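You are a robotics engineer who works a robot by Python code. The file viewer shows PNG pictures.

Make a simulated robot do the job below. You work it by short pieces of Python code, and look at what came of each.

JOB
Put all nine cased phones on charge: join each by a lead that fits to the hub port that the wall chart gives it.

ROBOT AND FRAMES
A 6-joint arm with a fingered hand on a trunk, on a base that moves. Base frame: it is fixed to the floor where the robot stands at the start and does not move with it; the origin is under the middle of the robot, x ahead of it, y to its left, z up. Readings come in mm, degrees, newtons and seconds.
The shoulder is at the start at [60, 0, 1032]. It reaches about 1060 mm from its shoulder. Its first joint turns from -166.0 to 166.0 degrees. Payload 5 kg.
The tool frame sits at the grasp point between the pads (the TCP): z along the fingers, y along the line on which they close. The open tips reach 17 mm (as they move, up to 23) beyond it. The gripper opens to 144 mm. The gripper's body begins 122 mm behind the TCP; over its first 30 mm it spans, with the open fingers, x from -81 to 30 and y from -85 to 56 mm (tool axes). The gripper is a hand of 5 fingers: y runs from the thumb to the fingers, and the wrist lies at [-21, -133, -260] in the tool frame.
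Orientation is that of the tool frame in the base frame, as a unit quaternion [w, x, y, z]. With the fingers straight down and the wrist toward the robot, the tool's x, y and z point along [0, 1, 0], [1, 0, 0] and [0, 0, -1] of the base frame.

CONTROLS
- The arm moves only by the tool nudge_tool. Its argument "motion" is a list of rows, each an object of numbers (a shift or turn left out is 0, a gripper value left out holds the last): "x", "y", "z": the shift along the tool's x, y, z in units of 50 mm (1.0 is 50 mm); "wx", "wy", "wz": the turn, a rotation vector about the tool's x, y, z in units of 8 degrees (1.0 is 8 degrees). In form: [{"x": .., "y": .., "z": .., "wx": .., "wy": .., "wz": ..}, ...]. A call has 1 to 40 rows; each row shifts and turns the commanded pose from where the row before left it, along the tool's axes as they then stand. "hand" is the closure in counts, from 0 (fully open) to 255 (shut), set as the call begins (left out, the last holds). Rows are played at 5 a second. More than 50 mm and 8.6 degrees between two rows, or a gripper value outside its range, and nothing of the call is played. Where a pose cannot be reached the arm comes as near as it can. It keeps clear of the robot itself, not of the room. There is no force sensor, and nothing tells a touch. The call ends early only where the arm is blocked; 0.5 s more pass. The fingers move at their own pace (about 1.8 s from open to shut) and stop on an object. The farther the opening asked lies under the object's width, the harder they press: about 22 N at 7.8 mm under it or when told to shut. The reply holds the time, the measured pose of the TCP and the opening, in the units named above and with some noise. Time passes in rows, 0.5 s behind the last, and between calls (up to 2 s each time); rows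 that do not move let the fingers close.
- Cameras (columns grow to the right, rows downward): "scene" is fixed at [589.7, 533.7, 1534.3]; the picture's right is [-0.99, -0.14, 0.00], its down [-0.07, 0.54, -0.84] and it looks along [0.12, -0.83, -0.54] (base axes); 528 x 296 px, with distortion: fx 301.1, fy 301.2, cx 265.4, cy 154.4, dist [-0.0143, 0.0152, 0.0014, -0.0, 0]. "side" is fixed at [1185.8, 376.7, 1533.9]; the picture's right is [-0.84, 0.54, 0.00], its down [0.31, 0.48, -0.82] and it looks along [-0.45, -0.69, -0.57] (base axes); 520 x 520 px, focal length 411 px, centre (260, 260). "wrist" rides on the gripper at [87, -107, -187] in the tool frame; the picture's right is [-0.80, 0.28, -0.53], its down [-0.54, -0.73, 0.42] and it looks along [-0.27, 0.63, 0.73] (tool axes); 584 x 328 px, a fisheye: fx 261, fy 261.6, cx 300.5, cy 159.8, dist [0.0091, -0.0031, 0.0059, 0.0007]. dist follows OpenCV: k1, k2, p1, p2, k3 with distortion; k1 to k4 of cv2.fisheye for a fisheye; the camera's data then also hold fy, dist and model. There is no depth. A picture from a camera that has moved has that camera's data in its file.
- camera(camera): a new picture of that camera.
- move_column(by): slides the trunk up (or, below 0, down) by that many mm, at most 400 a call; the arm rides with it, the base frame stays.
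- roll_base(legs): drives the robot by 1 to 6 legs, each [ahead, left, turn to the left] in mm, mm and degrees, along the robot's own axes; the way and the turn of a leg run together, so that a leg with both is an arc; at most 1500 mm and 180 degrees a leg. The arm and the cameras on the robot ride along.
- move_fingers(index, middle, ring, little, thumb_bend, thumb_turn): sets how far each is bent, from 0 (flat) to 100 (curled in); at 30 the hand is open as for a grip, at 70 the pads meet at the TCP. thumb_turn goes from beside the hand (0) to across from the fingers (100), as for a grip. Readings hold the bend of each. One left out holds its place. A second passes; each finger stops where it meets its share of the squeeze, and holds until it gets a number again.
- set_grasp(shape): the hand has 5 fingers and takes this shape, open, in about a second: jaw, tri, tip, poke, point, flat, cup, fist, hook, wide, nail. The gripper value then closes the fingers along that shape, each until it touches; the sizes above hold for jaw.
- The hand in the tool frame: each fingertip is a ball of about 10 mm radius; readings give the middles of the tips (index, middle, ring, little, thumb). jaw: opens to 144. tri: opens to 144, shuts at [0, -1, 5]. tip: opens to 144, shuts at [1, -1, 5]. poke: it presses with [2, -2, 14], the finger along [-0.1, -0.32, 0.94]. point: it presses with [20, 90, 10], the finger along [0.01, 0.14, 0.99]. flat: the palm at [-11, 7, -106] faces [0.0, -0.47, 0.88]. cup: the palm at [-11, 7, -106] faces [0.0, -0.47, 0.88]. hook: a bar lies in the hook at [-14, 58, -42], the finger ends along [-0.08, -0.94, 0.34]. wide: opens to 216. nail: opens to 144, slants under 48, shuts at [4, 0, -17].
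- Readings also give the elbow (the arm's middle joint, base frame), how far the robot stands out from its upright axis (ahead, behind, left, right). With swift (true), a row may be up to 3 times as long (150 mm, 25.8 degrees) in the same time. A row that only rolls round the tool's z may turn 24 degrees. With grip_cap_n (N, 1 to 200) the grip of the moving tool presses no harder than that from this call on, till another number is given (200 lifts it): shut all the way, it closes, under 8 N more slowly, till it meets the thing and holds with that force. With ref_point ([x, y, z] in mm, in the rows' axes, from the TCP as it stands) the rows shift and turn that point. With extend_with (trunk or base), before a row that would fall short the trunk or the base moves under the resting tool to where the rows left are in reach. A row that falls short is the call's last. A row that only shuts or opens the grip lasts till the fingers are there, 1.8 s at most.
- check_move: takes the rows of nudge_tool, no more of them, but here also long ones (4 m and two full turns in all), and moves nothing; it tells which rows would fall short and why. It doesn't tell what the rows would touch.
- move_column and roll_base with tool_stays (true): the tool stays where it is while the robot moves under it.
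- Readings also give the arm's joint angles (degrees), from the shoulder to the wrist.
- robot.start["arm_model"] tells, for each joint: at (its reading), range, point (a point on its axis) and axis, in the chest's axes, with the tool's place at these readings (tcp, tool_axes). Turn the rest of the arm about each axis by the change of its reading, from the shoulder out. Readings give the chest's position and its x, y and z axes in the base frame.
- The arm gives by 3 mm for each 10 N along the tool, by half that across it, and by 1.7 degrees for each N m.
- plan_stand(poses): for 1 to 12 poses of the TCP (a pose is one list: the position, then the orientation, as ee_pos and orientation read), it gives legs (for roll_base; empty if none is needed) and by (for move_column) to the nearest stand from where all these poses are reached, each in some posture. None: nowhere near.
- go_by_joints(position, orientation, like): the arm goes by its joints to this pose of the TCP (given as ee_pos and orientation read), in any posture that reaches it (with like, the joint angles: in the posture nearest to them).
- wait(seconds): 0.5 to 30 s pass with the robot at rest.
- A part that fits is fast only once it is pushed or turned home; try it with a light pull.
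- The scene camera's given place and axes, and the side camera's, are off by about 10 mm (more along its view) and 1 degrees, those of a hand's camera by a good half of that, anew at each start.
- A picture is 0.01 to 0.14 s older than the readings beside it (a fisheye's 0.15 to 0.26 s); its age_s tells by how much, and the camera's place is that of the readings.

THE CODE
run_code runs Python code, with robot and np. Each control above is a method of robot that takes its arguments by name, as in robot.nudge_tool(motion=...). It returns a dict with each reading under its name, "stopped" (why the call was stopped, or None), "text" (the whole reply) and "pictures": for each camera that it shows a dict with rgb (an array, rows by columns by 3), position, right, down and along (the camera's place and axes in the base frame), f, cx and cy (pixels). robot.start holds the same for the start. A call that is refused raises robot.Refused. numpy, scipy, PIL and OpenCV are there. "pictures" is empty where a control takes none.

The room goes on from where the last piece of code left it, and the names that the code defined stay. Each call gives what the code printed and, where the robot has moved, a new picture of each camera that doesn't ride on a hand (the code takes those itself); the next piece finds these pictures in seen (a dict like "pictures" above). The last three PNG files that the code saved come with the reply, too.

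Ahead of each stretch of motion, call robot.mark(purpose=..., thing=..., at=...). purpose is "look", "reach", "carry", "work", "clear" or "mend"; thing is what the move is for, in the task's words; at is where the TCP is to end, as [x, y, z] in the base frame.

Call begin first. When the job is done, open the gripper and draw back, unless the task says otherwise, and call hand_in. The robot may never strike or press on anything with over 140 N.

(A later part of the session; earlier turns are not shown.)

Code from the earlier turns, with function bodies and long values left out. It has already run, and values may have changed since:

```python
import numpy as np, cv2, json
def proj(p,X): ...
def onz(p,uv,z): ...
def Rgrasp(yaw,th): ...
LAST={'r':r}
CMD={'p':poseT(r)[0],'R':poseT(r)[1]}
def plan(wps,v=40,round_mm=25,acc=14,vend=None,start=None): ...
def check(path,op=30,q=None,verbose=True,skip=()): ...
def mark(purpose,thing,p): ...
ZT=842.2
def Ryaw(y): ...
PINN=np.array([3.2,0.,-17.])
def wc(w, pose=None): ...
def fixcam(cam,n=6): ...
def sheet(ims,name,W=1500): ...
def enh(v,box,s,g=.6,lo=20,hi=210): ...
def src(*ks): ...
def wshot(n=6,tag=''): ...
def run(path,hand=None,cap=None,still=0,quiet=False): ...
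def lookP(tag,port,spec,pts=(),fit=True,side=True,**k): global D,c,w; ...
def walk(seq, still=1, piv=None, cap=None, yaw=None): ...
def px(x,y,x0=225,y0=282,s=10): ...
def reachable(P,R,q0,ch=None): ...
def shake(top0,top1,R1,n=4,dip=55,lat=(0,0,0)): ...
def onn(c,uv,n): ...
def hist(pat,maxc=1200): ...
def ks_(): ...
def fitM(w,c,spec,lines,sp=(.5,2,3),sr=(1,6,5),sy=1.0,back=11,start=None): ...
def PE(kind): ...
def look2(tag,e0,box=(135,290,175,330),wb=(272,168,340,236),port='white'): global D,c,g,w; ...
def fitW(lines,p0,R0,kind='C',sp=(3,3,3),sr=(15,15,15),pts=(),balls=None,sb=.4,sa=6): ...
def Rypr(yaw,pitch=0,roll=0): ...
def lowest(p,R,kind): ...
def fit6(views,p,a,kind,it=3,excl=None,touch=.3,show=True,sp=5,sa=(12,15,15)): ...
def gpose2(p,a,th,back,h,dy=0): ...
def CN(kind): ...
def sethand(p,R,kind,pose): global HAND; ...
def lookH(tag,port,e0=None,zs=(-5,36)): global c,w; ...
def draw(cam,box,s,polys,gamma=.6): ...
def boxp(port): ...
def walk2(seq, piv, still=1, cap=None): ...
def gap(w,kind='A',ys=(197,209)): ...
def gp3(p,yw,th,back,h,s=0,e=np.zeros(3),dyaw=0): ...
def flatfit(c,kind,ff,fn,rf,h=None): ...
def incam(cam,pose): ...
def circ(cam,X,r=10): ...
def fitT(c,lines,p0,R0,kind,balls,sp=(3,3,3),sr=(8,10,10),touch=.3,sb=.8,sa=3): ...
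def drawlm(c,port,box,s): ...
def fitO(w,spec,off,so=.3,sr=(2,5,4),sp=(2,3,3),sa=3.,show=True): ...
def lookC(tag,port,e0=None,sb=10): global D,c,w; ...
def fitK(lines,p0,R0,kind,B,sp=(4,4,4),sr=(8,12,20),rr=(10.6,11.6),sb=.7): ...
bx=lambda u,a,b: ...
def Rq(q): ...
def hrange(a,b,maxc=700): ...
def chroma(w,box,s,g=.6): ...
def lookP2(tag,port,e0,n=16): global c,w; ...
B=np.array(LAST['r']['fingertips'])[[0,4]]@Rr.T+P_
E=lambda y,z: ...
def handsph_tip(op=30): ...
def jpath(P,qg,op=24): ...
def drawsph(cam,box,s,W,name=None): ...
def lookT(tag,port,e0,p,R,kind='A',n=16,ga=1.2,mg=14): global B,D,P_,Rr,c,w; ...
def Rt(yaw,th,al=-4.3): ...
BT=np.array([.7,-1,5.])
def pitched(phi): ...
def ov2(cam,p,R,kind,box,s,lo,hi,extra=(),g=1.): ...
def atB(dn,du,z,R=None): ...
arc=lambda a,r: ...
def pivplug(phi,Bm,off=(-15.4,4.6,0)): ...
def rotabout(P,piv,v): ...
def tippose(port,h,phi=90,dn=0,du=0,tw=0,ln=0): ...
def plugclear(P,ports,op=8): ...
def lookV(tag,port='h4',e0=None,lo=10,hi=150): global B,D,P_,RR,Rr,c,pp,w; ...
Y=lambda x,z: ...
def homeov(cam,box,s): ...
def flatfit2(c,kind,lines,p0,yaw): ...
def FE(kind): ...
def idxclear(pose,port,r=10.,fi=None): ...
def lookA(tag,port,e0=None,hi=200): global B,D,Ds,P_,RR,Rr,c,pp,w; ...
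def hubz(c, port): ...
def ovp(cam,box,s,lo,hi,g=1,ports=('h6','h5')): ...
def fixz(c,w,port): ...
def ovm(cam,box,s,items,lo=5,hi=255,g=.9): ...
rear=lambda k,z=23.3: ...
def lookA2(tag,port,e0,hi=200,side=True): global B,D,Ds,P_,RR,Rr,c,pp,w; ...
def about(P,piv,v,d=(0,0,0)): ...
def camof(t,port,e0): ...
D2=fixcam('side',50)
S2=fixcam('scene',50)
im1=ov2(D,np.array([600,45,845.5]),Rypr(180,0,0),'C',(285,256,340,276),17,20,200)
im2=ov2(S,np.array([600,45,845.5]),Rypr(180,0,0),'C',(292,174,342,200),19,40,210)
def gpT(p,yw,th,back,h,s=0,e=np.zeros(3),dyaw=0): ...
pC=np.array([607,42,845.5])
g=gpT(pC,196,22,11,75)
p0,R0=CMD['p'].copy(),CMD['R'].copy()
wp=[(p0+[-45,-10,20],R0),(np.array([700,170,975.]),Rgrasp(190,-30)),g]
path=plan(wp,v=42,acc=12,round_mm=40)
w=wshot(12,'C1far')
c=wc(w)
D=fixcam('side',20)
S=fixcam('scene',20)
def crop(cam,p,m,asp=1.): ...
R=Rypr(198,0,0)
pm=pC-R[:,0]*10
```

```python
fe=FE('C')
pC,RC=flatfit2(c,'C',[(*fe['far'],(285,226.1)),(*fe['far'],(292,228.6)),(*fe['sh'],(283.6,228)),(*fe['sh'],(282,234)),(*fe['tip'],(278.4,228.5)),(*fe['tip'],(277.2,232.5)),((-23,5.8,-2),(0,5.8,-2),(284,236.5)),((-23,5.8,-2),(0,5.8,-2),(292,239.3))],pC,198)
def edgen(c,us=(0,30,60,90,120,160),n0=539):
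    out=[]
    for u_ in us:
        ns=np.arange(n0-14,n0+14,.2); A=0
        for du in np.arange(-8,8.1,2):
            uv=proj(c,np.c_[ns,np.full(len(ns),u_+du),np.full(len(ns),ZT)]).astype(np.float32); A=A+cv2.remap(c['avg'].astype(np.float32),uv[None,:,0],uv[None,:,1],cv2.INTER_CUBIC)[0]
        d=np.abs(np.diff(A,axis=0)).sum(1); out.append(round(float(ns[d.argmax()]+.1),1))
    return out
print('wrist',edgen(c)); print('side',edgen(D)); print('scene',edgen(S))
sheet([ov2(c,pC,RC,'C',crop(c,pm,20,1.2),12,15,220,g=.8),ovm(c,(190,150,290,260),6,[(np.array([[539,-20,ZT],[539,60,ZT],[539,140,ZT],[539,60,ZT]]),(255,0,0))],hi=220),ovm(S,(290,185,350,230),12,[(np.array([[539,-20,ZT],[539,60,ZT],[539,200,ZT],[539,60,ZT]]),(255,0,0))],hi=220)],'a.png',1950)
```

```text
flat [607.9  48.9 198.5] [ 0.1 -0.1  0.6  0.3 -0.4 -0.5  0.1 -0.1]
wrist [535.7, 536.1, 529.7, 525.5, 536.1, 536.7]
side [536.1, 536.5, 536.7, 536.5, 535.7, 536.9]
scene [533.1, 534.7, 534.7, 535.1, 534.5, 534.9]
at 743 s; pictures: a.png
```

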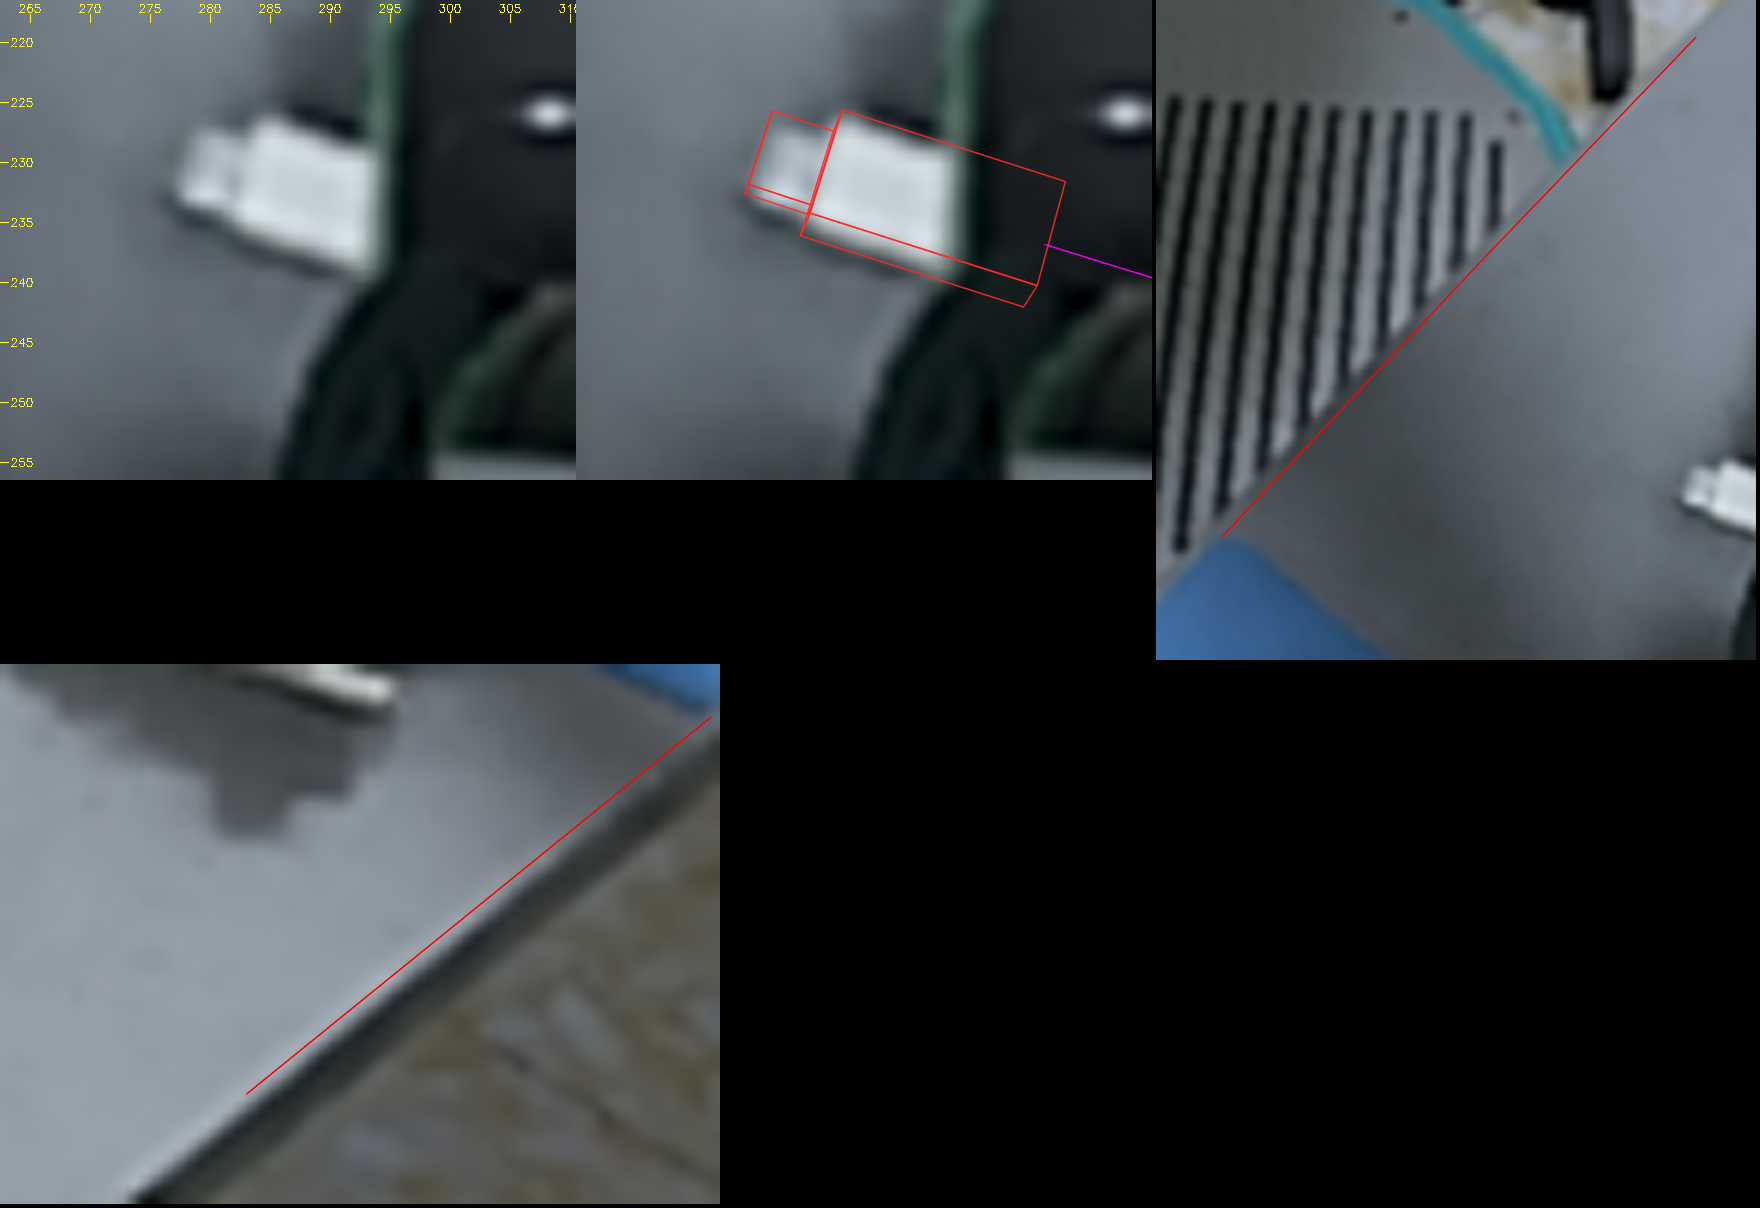

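```python
EDGE=536.2
r=robot.set_grasp(shape='tip'); LAST['r']=r; handsph=handsph_tip; print(r['fingertips'])
g=gpT(pC,198,24,14,16,0.5)
path=plan([g],v=14,acc=6,vend=4); check(path,24)
run(path,hand=214,cap=4,still=1)
w=wshot(12,'C1hov'); c=wc(w); P_,Rr=c['pose']; f=np.array(LAST['r']['fingertips']); print(f.tolist(),((f[[0,4]]@Rr.T+P_-pC)@RC).round(1))
sheet([ov2(c,pC,RC,'C',crop(c,pm,26,1.2),15,15,220,g=.8)],'a.png',1950)
```

```text
[[-0.3, 77.4, 5.6], [-12.7, -4.9, -66.8], [-35.0, -10.0, -78.7], [-52.2, -11.4, -87.7], [2.3, -78.8, 3.9]]
rows 6 ikerr 0.0 qend [  59.   33.   93. -127. -116.   92.] qmin [  59.   28.   93. -127. -122.   92.] qmax [  61.   33.   93. -122. -116.   96.] dq [0. 1. 0. 1. 2. 1.]
  clear {'table': (5.0, 11, 5), 'sign': (67.4, 96, 5)}
t 745.7 at [623.45  55.1  863.1 ] err [ 0.2  -0.36  0.62] rot [-0.   -0.12 -0.29] w 29.1 tips [1.1, 20.7, 5.9] [-0.1, -25.6, 3.8] q [  60.   33.   93. -127. -116.   92.] cz 1032.0
[[1.1, 20.7, 5.9], [-12.7, -4.9, -66.8], [-35.0, -10.0, -78.7], [-52.2, -11.4, -87.7], [-0.1, -25.6, 3.8]] [[-13.1 -22.   12.7]
 [-14.5  24.3  14.1]]
at 746 s; pictures: scene, side, a.png
```

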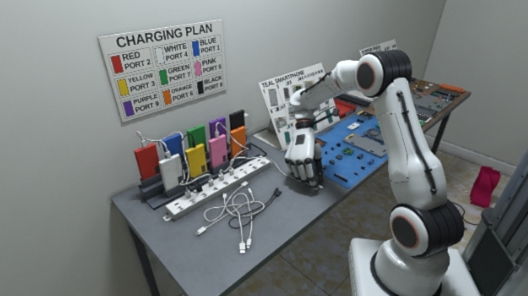

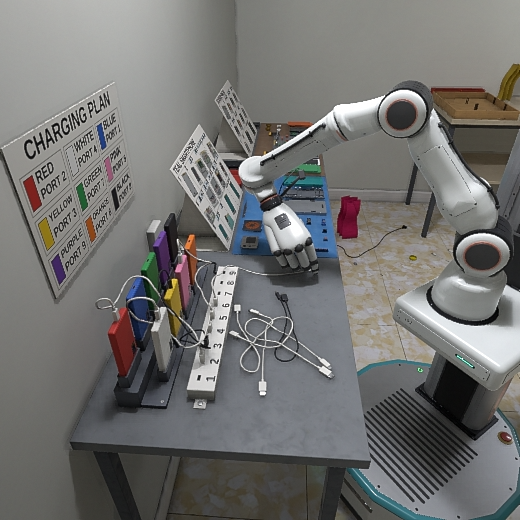

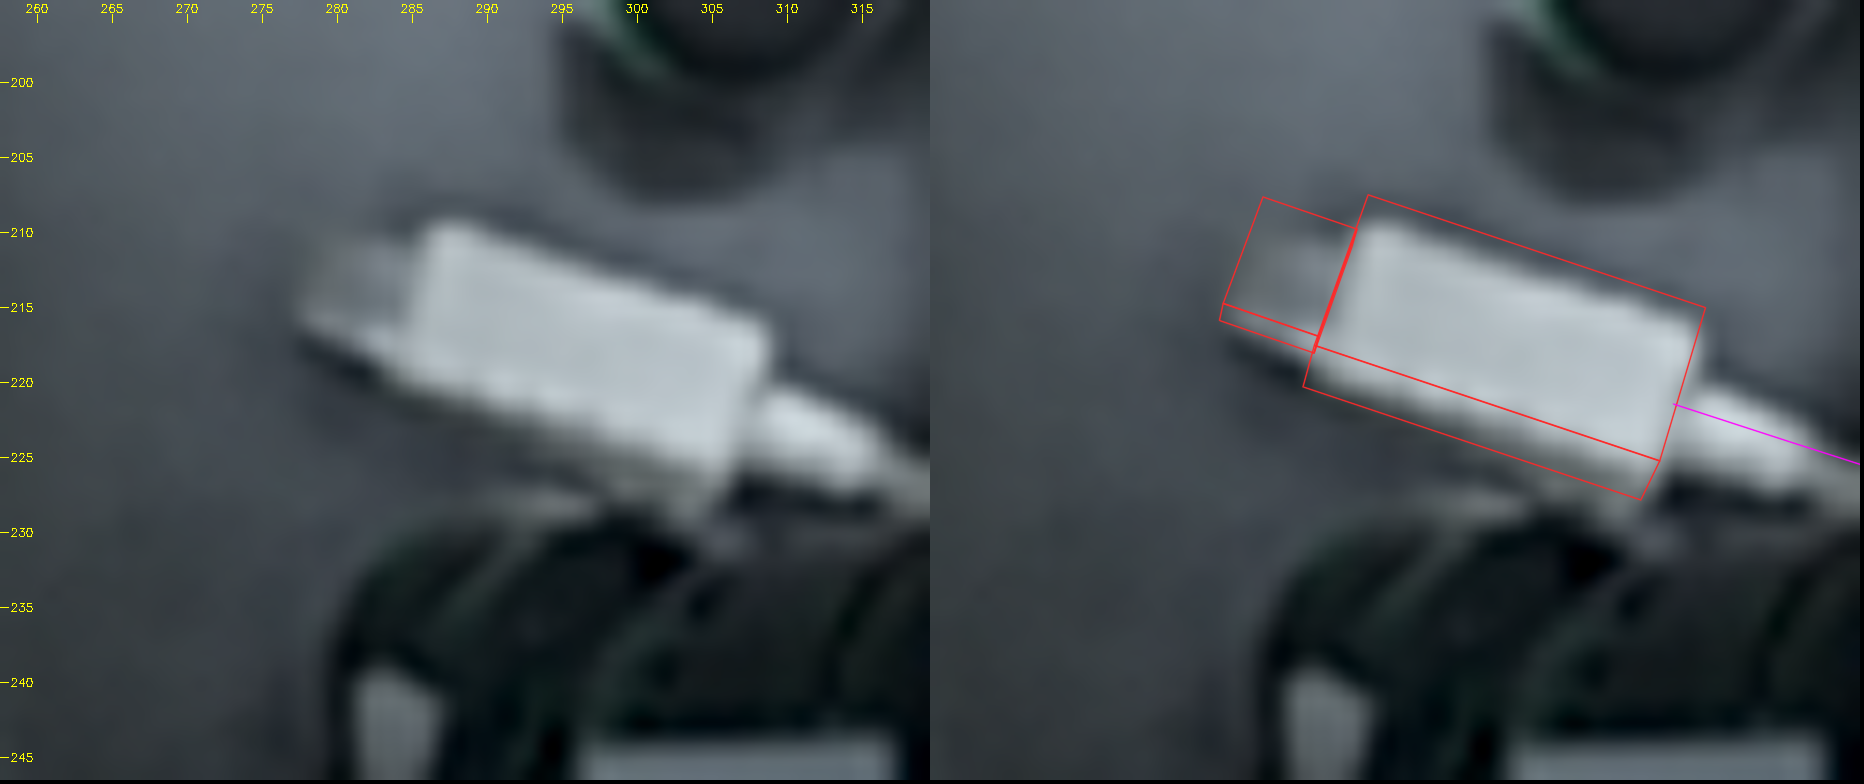

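```python
pC=pC+RC[:,1]*.8
g=gpT(pC,198,24,14,10.3,1.0)
run([gpT(pC,198,24,14,13,1.0),g],still=0,quiet=True)
r=run([],hand=255,cap=4,still=2)
w=wshot(10,'C1pin'); c=wc(w); P_,Rr=c['pose']; f=np.array(LAST['r']['fingertips']); print(((f[[0,4]]@Rr.T+P_-pC)@RC).round(1))
sheet([ov2(c,pC,RC,'C',crop(c,pm,26,1.2),15,15,220,g=.8)],'a.png',1950)
```

```text
t 748.1 at [623.79  55.48 858.1 ] err [0.43 0.3  1.32] rot [-0.18 -0.21 -0.13] w 2.1 tips [1.7, 11.1, 6.2] [1.1, -14.0, 5.1] q [  60.   34.   93. -127. -115.   92.] cz 1032.1
[[-13.6 -12.9   8.4]
 [-14.3  12.2   9.2]]
at 748 s; pictures: scene, side, a.png
```

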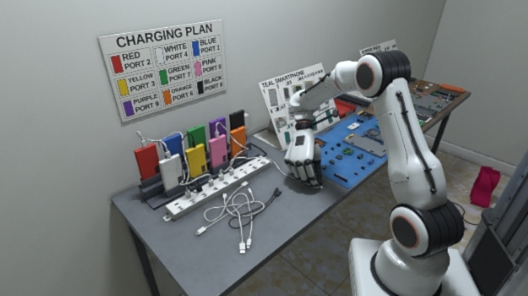

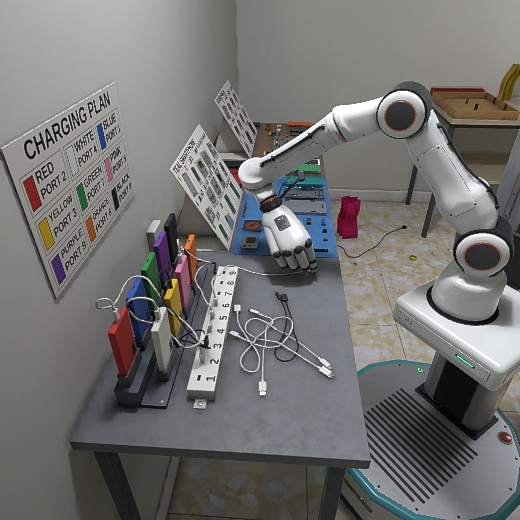

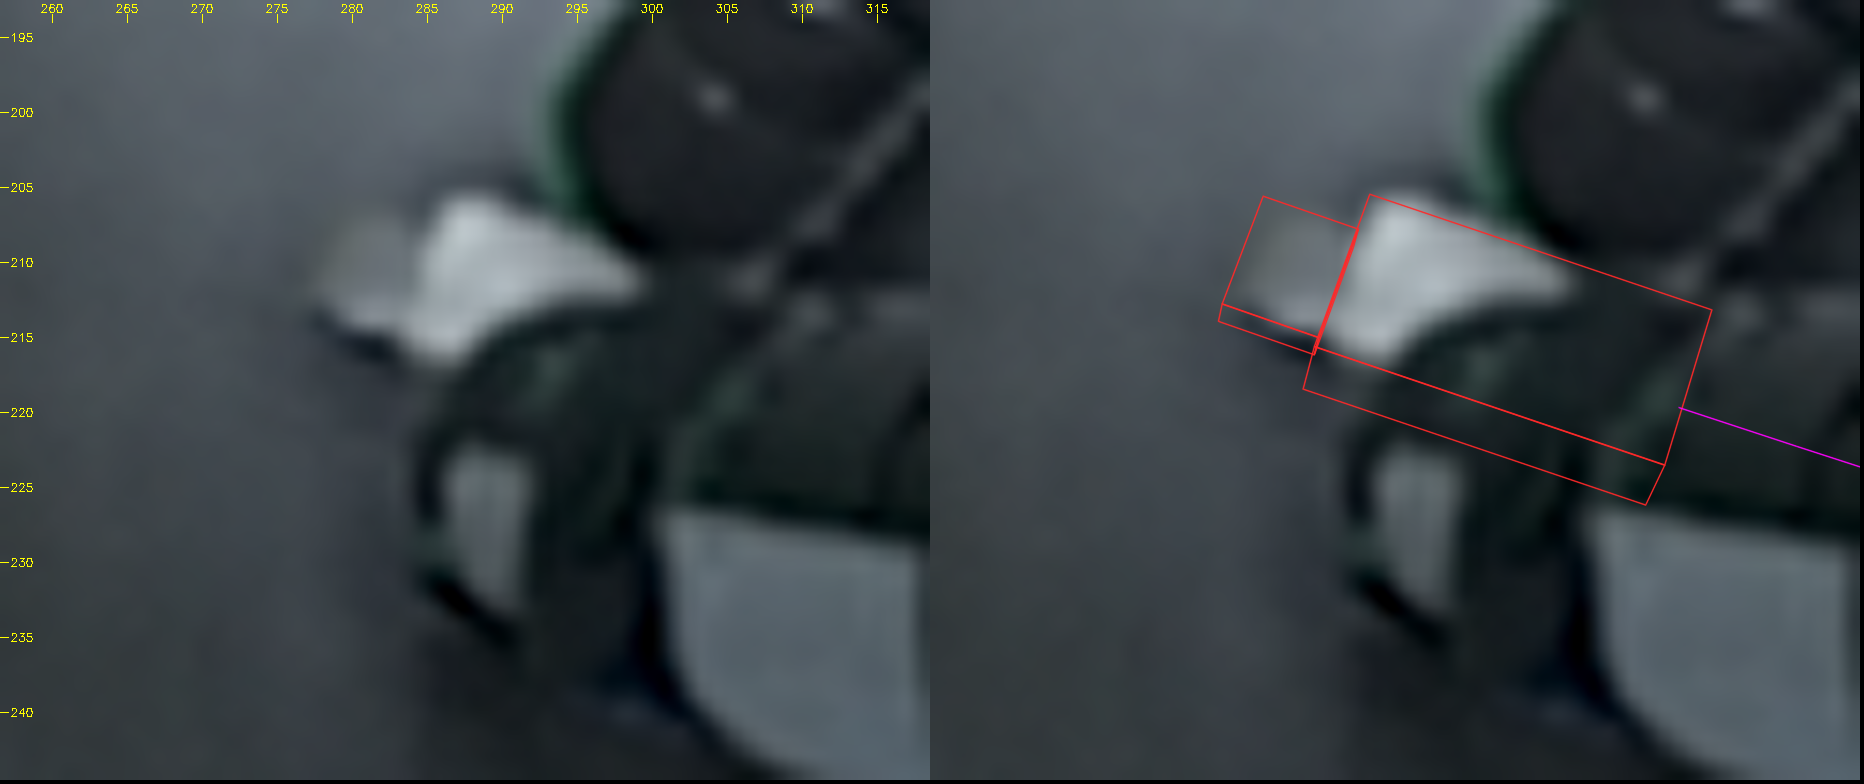

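```python
pE=np.array([EDGE-14+.5,68,0]); g=gpT(pE,181,24,14,10.3,1.0)
mark('carry',"phone plug of the orange phone's lead, slid to the table's edge for a full grip",g[0])
path=plan([g],v=14,acc=5,vend=4); check(path,8)
run(path,still=1)
def lookE(tag,p,R,kind='C'):
    global w,c,P_,Rr,B,D,S
    w=wshot(12,tag); c=wc(w); P_,Rr=c['pose']; f=np.array(LAST['r']['fingertips']); B=f[[0,4]]@Rr.T+P_; D=fixcam('side',20); S=fixcam('scene',20)
    print('balls',(B-[EDGE,0,ZT]).round(1).tolist(),'in plug',((B-p)@R).round(1).tolist(),'edge',edgen(c,us=(p[1]-45,p[1]-30,p[1]+30,p[1]+45),n0=EDGE)); showE(p,R,kind)
def showE(p,R,kind='C'):
    pm=p-R[:,0]*10; ed=[np.array([[EDGE,p[1]-25,ZT],[EDGE,p[1]+25,ZT]])]
    sheet([ov2(c,p,R,kind,crop(c,pm,22,1.3),15,15,220,ed,g=.8),ov2(D,p,R,kind,crop(D,pm,9,1.3),19,20,240,ed),ov2(S,p,R,kind,crop(S,pm,9,1.3),19,20,220,ed)],'a.png',1950)
pC=np.array([pE[0],pE[1],ZT+3.35]); RC=Rypr(181.5,0,0); lookE('C1e0',pC,RC)
```

```text
rows 10 ikerr 0.0 qend [  68.   22.  113. -128. -102.   89.] qmin [  60.   22.   94. -128. -114.   89.] qmax [  68.   33.  113. -128. -102.   91.] dq [1. 2. 3. 0. 2. 0.]
  clear {'table': (-0.7, 11, 0)}
t 750.7 at [540.26  70.47 858.5 ] err [0.93 0.18 1.72] rot [-0.27 -0.05  0.32] w 2.2 tips [1.8, 10.3, 5.7] [1.3, -14.2, 3.9] q [  67.   22.  113. -128. -102.   90.] cz 1032.0
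balls [[-0.2, 80.1, 11.6], [1.6, 55.6, 13.1]] in plug [[-13.6, -11.7, 8.3], [-14.7, 12.8, 9.8]] edge [522.7, 535.9, 528.7, 531.3]
at 751 s; pictures: scene, side, a.png
```

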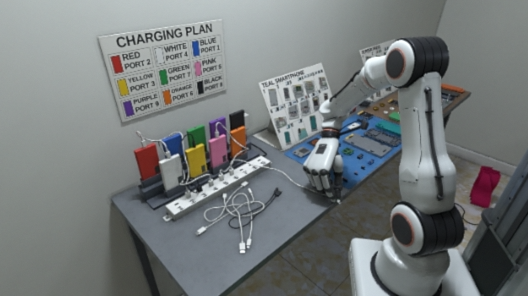

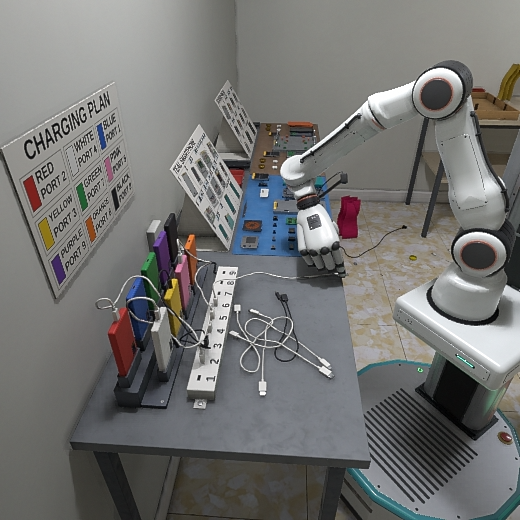

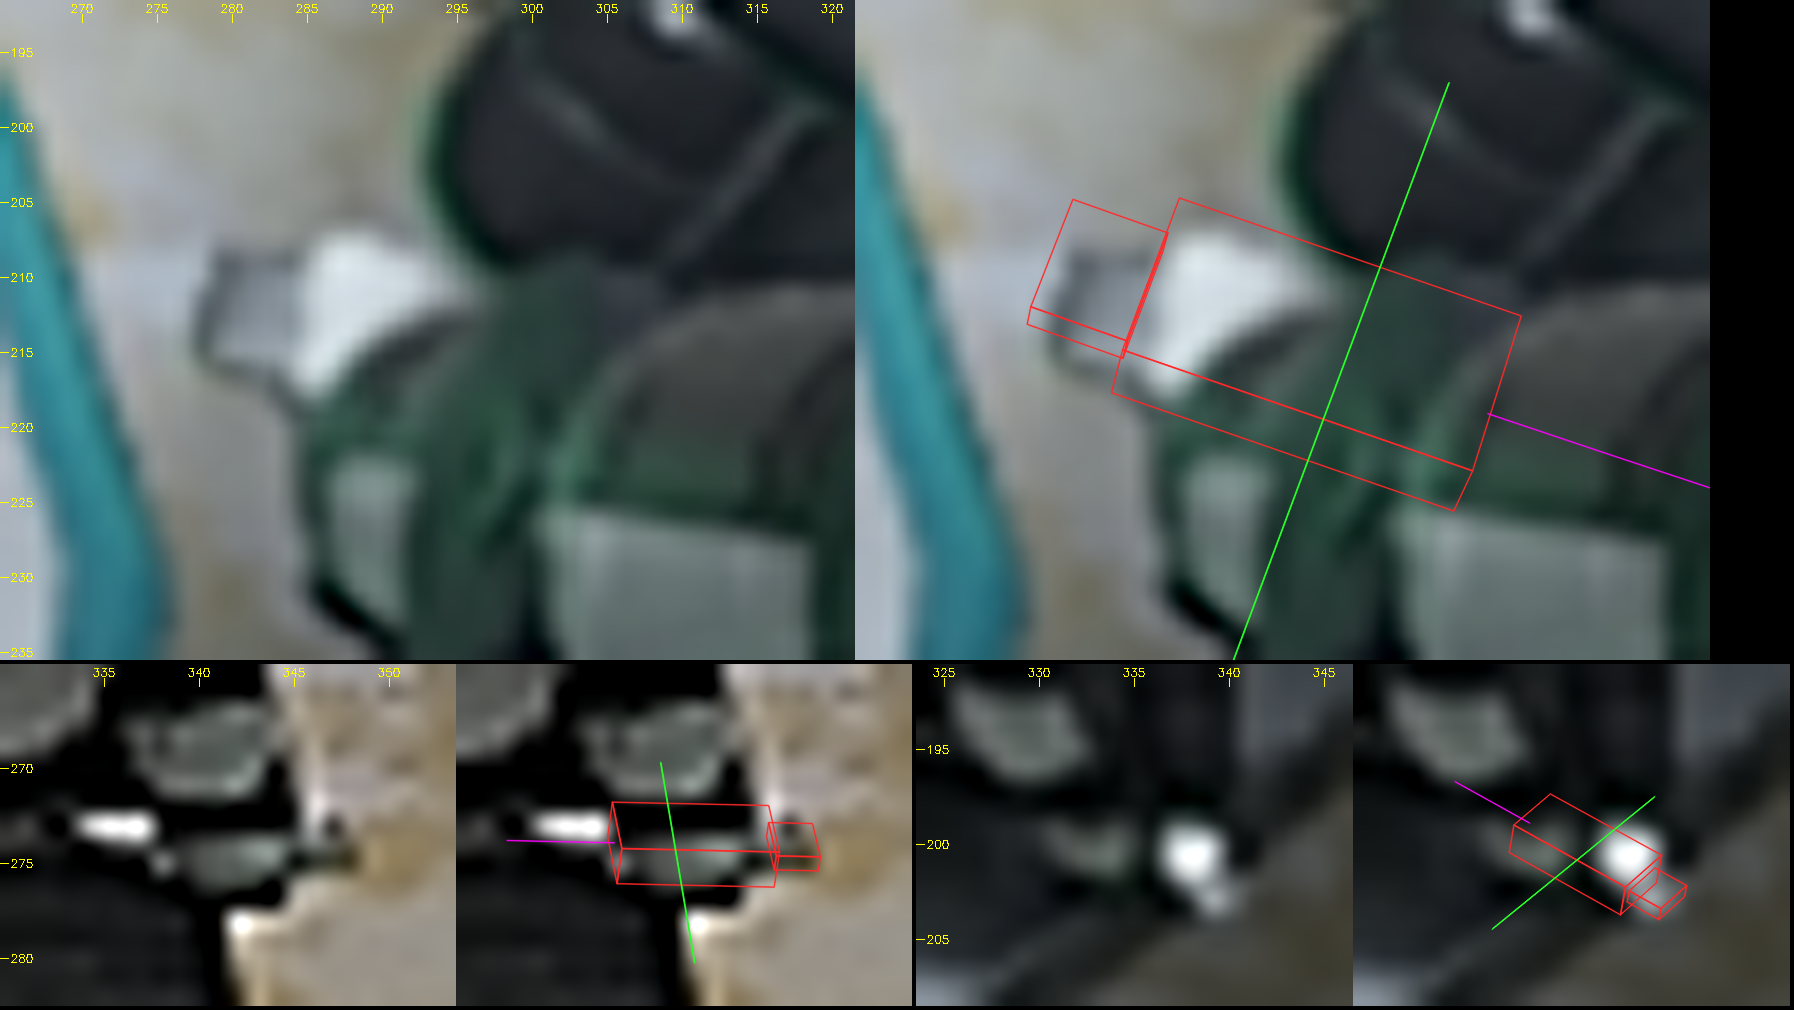

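```python
def ballpose(n,u_,h,yaw=181,th=24,e=np.zeros(3)):
    R=Rgrasp(yaw,th); return np.array([EDGE+n,u_,ZT+h])-e-R@BT,R
u0=68.5
run([],hand=238,still=0,quiet=True)
run([ballpose(4,u0,12.8),ballpose(12,u0,12.8),ballpose(18,u0,12.3)],quiet=True)
run([],hand=253,still=1,quiet=True)
run([ballpose(15,u0,12.3),ballpose(12,u0,12.3),ballpose(9.5,u0,12.3),ballpose(8.2,u0,12.3)],still=0,quiet=True)
run([ballpose(8.5,u0,14),ballpose(8,u0,16)],hand=218,still=2)
pC=np.array([EDGE+2-23.2,u0,ZT+3.35]); lookE('C1e1',pC,RC)
```

```text
t 756.7 at [548.36  70.74 862.3 ] err [ 1.5   1.19 -0.18] rot [-0.24 -0.02 -0.06] w 20.9 tips [1.2, 20.5, 6.8] [-0.1, -21.5, 3.8] q [  67.   22.  111. -127. -104.   91.] cz 1032.0
balls [[7.6, 91.0, 14.9], [10.7, 49.0, 17.2]] in plug [[-29.4, -21.7, 11.5], [-31.4, 20.3, 13.9]] edge [528.3, 523.3, 536.5, 537.3]
at 757 s; pictures: scene, side, a.png
```

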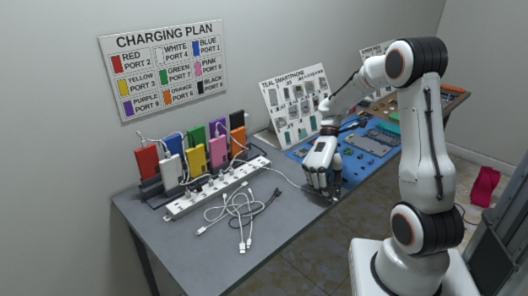

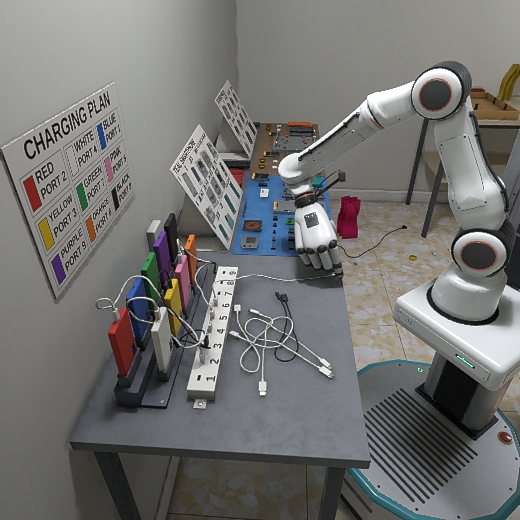

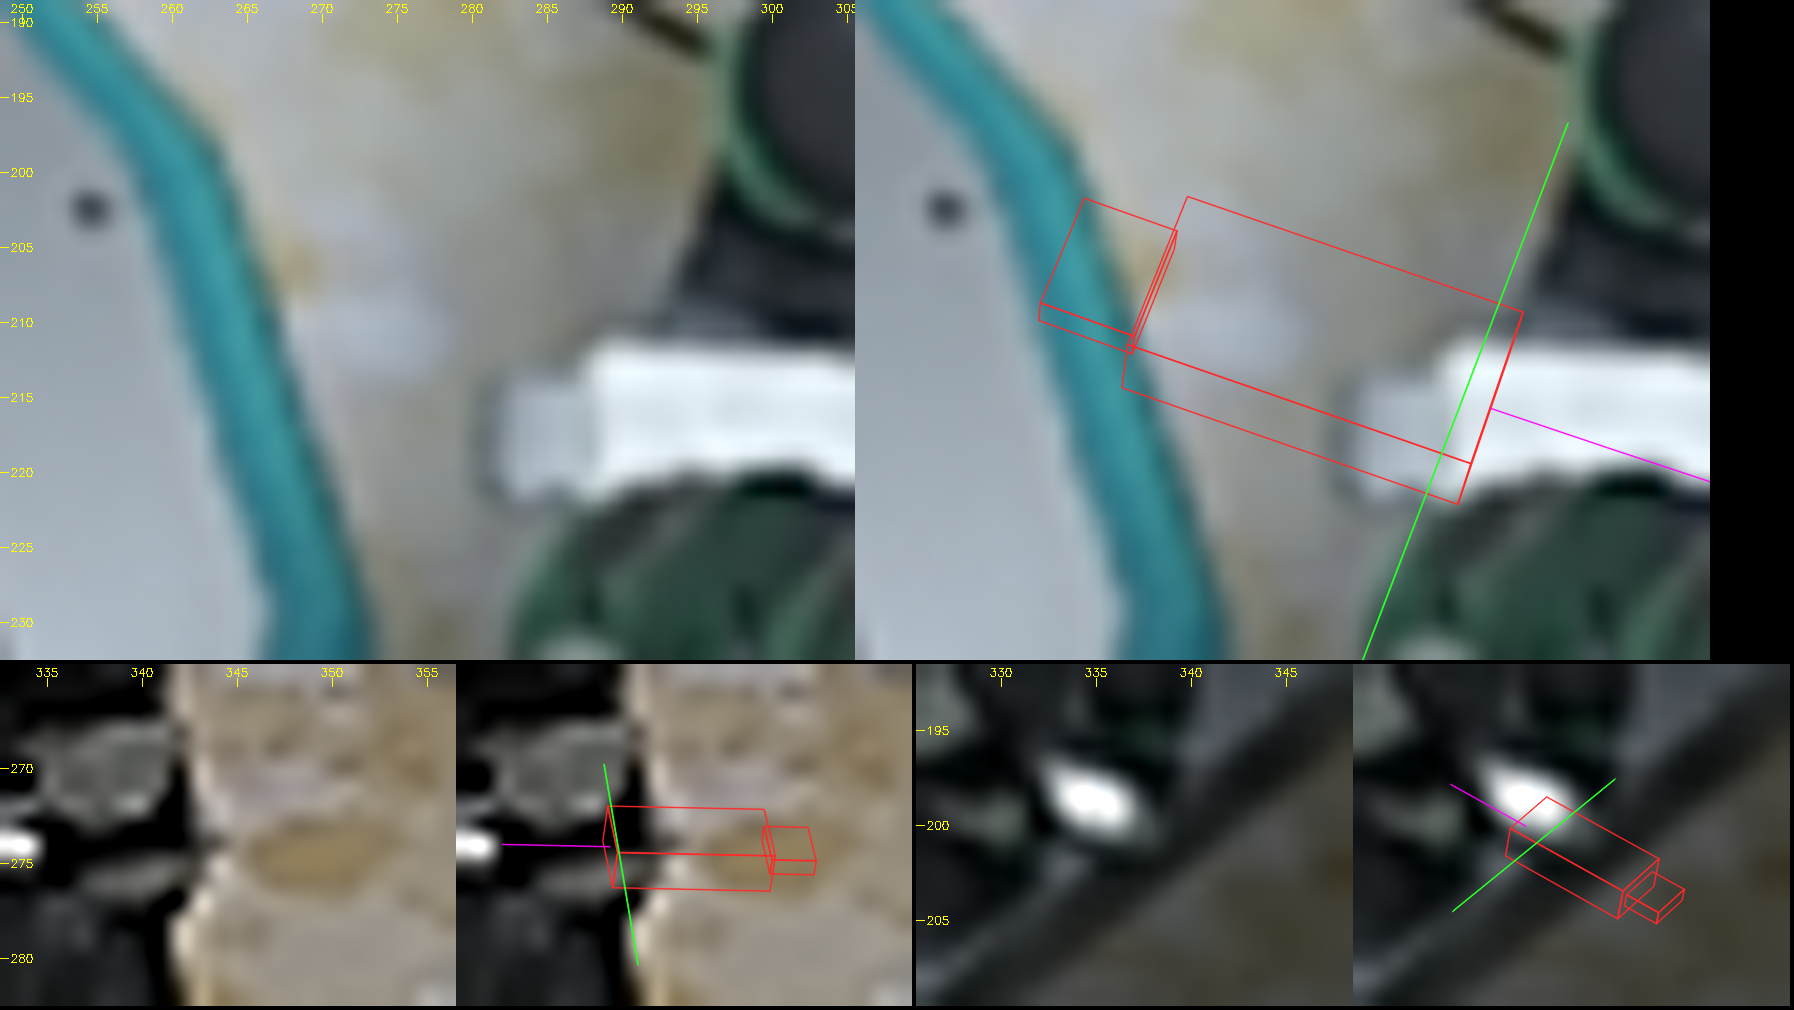

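```python
sheet([enh(D,(195,245,355,310),11,g=.75,lo=10,hi=230),enh(S,(215,140,355,215),12,g=.75,lo=10,hi=215)],'a.png',1800)
sheet([enh(c,(240,150,584,328),5,g=.8,lo=10,hi=230)],'b.png',1900); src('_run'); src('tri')
```

```text
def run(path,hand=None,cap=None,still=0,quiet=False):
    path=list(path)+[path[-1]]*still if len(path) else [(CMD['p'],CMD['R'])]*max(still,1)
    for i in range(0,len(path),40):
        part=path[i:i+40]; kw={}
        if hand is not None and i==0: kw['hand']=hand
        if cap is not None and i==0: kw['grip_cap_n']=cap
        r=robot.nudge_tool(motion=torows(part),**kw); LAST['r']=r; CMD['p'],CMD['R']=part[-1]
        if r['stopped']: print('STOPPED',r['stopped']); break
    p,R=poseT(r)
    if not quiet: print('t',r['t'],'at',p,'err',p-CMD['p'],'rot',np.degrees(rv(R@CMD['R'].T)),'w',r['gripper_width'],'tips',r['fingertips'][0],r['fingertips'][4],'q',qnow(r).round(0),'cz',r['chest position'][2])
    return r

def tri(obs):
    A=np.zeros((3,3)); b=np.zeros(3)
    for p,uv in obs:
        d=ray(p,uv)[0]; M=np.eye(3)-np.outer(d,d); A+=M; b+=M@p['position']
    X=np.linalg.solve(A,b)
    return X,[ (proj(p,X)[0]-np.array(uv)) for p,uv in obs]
at 757 s; pictures: a.png, b.png
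```

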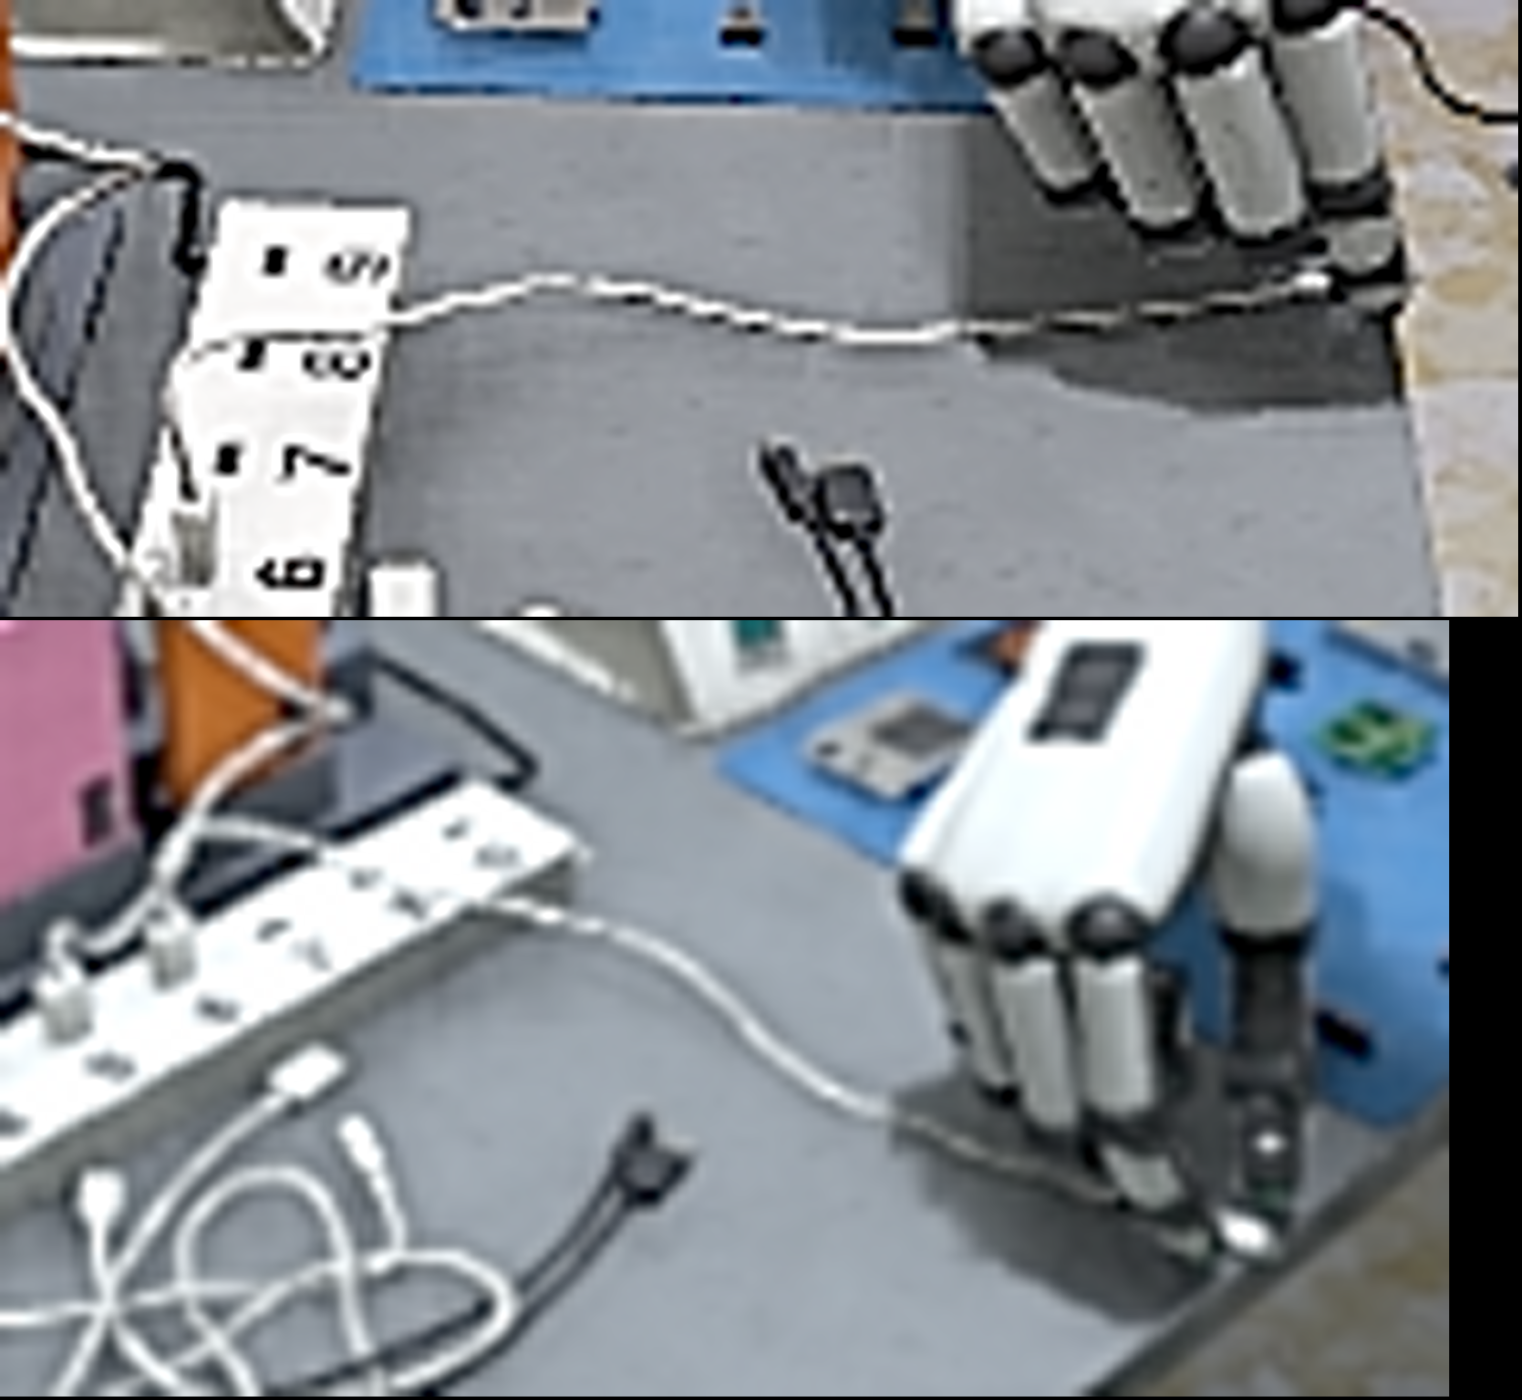

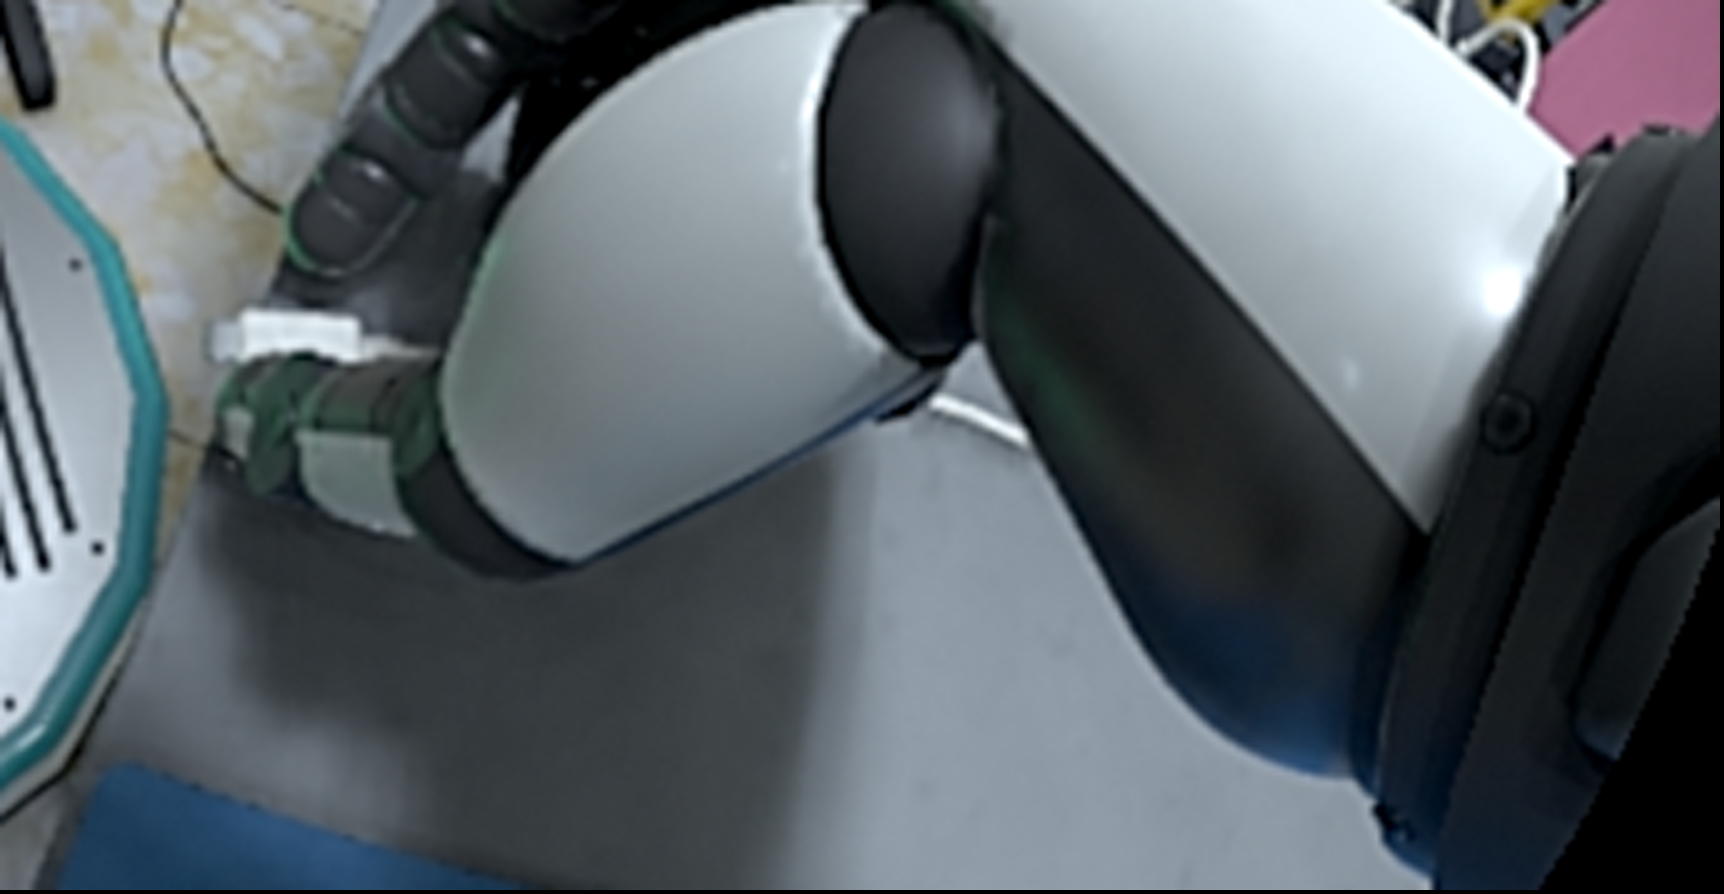

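```python
pC,RC=flatfit2(c,'C',[(*fe['far'],(290,211.2)),(*fe['far'],(310,212.5)),(*fe['sh'],(288,213)),(*fe['sh'],(287.7,219)),(*fe['tip'],(281.8,215)),(*fe['tip'],(281.6,220)),(*fe['rear'],(312,215))],pC+[20,0,0],198)
yw=np.degrees(np.arctan2(RC[1,0],RC[0,0]))%360; pC=pC+RC[:,1]*.4
g=gpT(pC,yw-4,24,20,10.6,0.5,e=np.array([1.,.8,0]))
mark('mend',"phone plug of the orange phone's lead, slid to the table's edge for a full grip",ballpose(-1,96,10.5)[0])
run(plan([g],v=8,acc=5,vend=4),quiet=True)
run([],hand=255,cap=4,still=2)
g=ballpose(-.7,96,10.4,181,e=np.array([1,.3,0]))
run(plan([g],v=10,acc=5,vend=3),still=1)
run([],hand=216,still=3)
pC=np.array([EDGE+2.3-23.2,96,ZT+3.35]); RC=Rypr(183,0,0); lookE('C1e2',pC,RC)
```

```text
flat [536.   66.4 197.7] [-0.1  0.1  0.6  0.8 -0.4 -0.4 -0.6]
t 761.4 at [557.44  72.52 857.4 ] err [0.67 0.46 0.32] rot [ 0.11 -0.15 -0.03] w 3.0 tips [0.7, 12.1, 6.0] [0.9, -13.2, 5.1] q [  62.   24.  108. -130. -107.   87.] cz 1032.0
t 763.7 at [536.44  96.24 857.5 ] err [-0.71 -0.51  0.62] rot [-0.29  0.2   0.07] w 3.6 tips [2.0, 9.0, 5.0] [1.2, -10.5, 4.0] q [  65.   20.  116. -127. -100.   90.] cz 1032.0
t 765.5 at [536.6   96.86 857.  ] err [-0.56  0.11  0.12] rot [-0.29  0.2   0.07] w 20.7 tips [0.9, 18.7, 5.7] [1.4, -20.1, 3.9] q [  65.   20.  116. -127. -100.   90.] cz 1032.1
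balls [[-3.1, 115.6, 10.6], [-2.1, 76.8, 12.6]] in plug [[-18.8, -18.7, 7.3], [-17.8, 20.1, 9.2]] edge [536.3, 536.3, 524.9, 527.3]
at 766 s; pictures: scene, side, a.png
```

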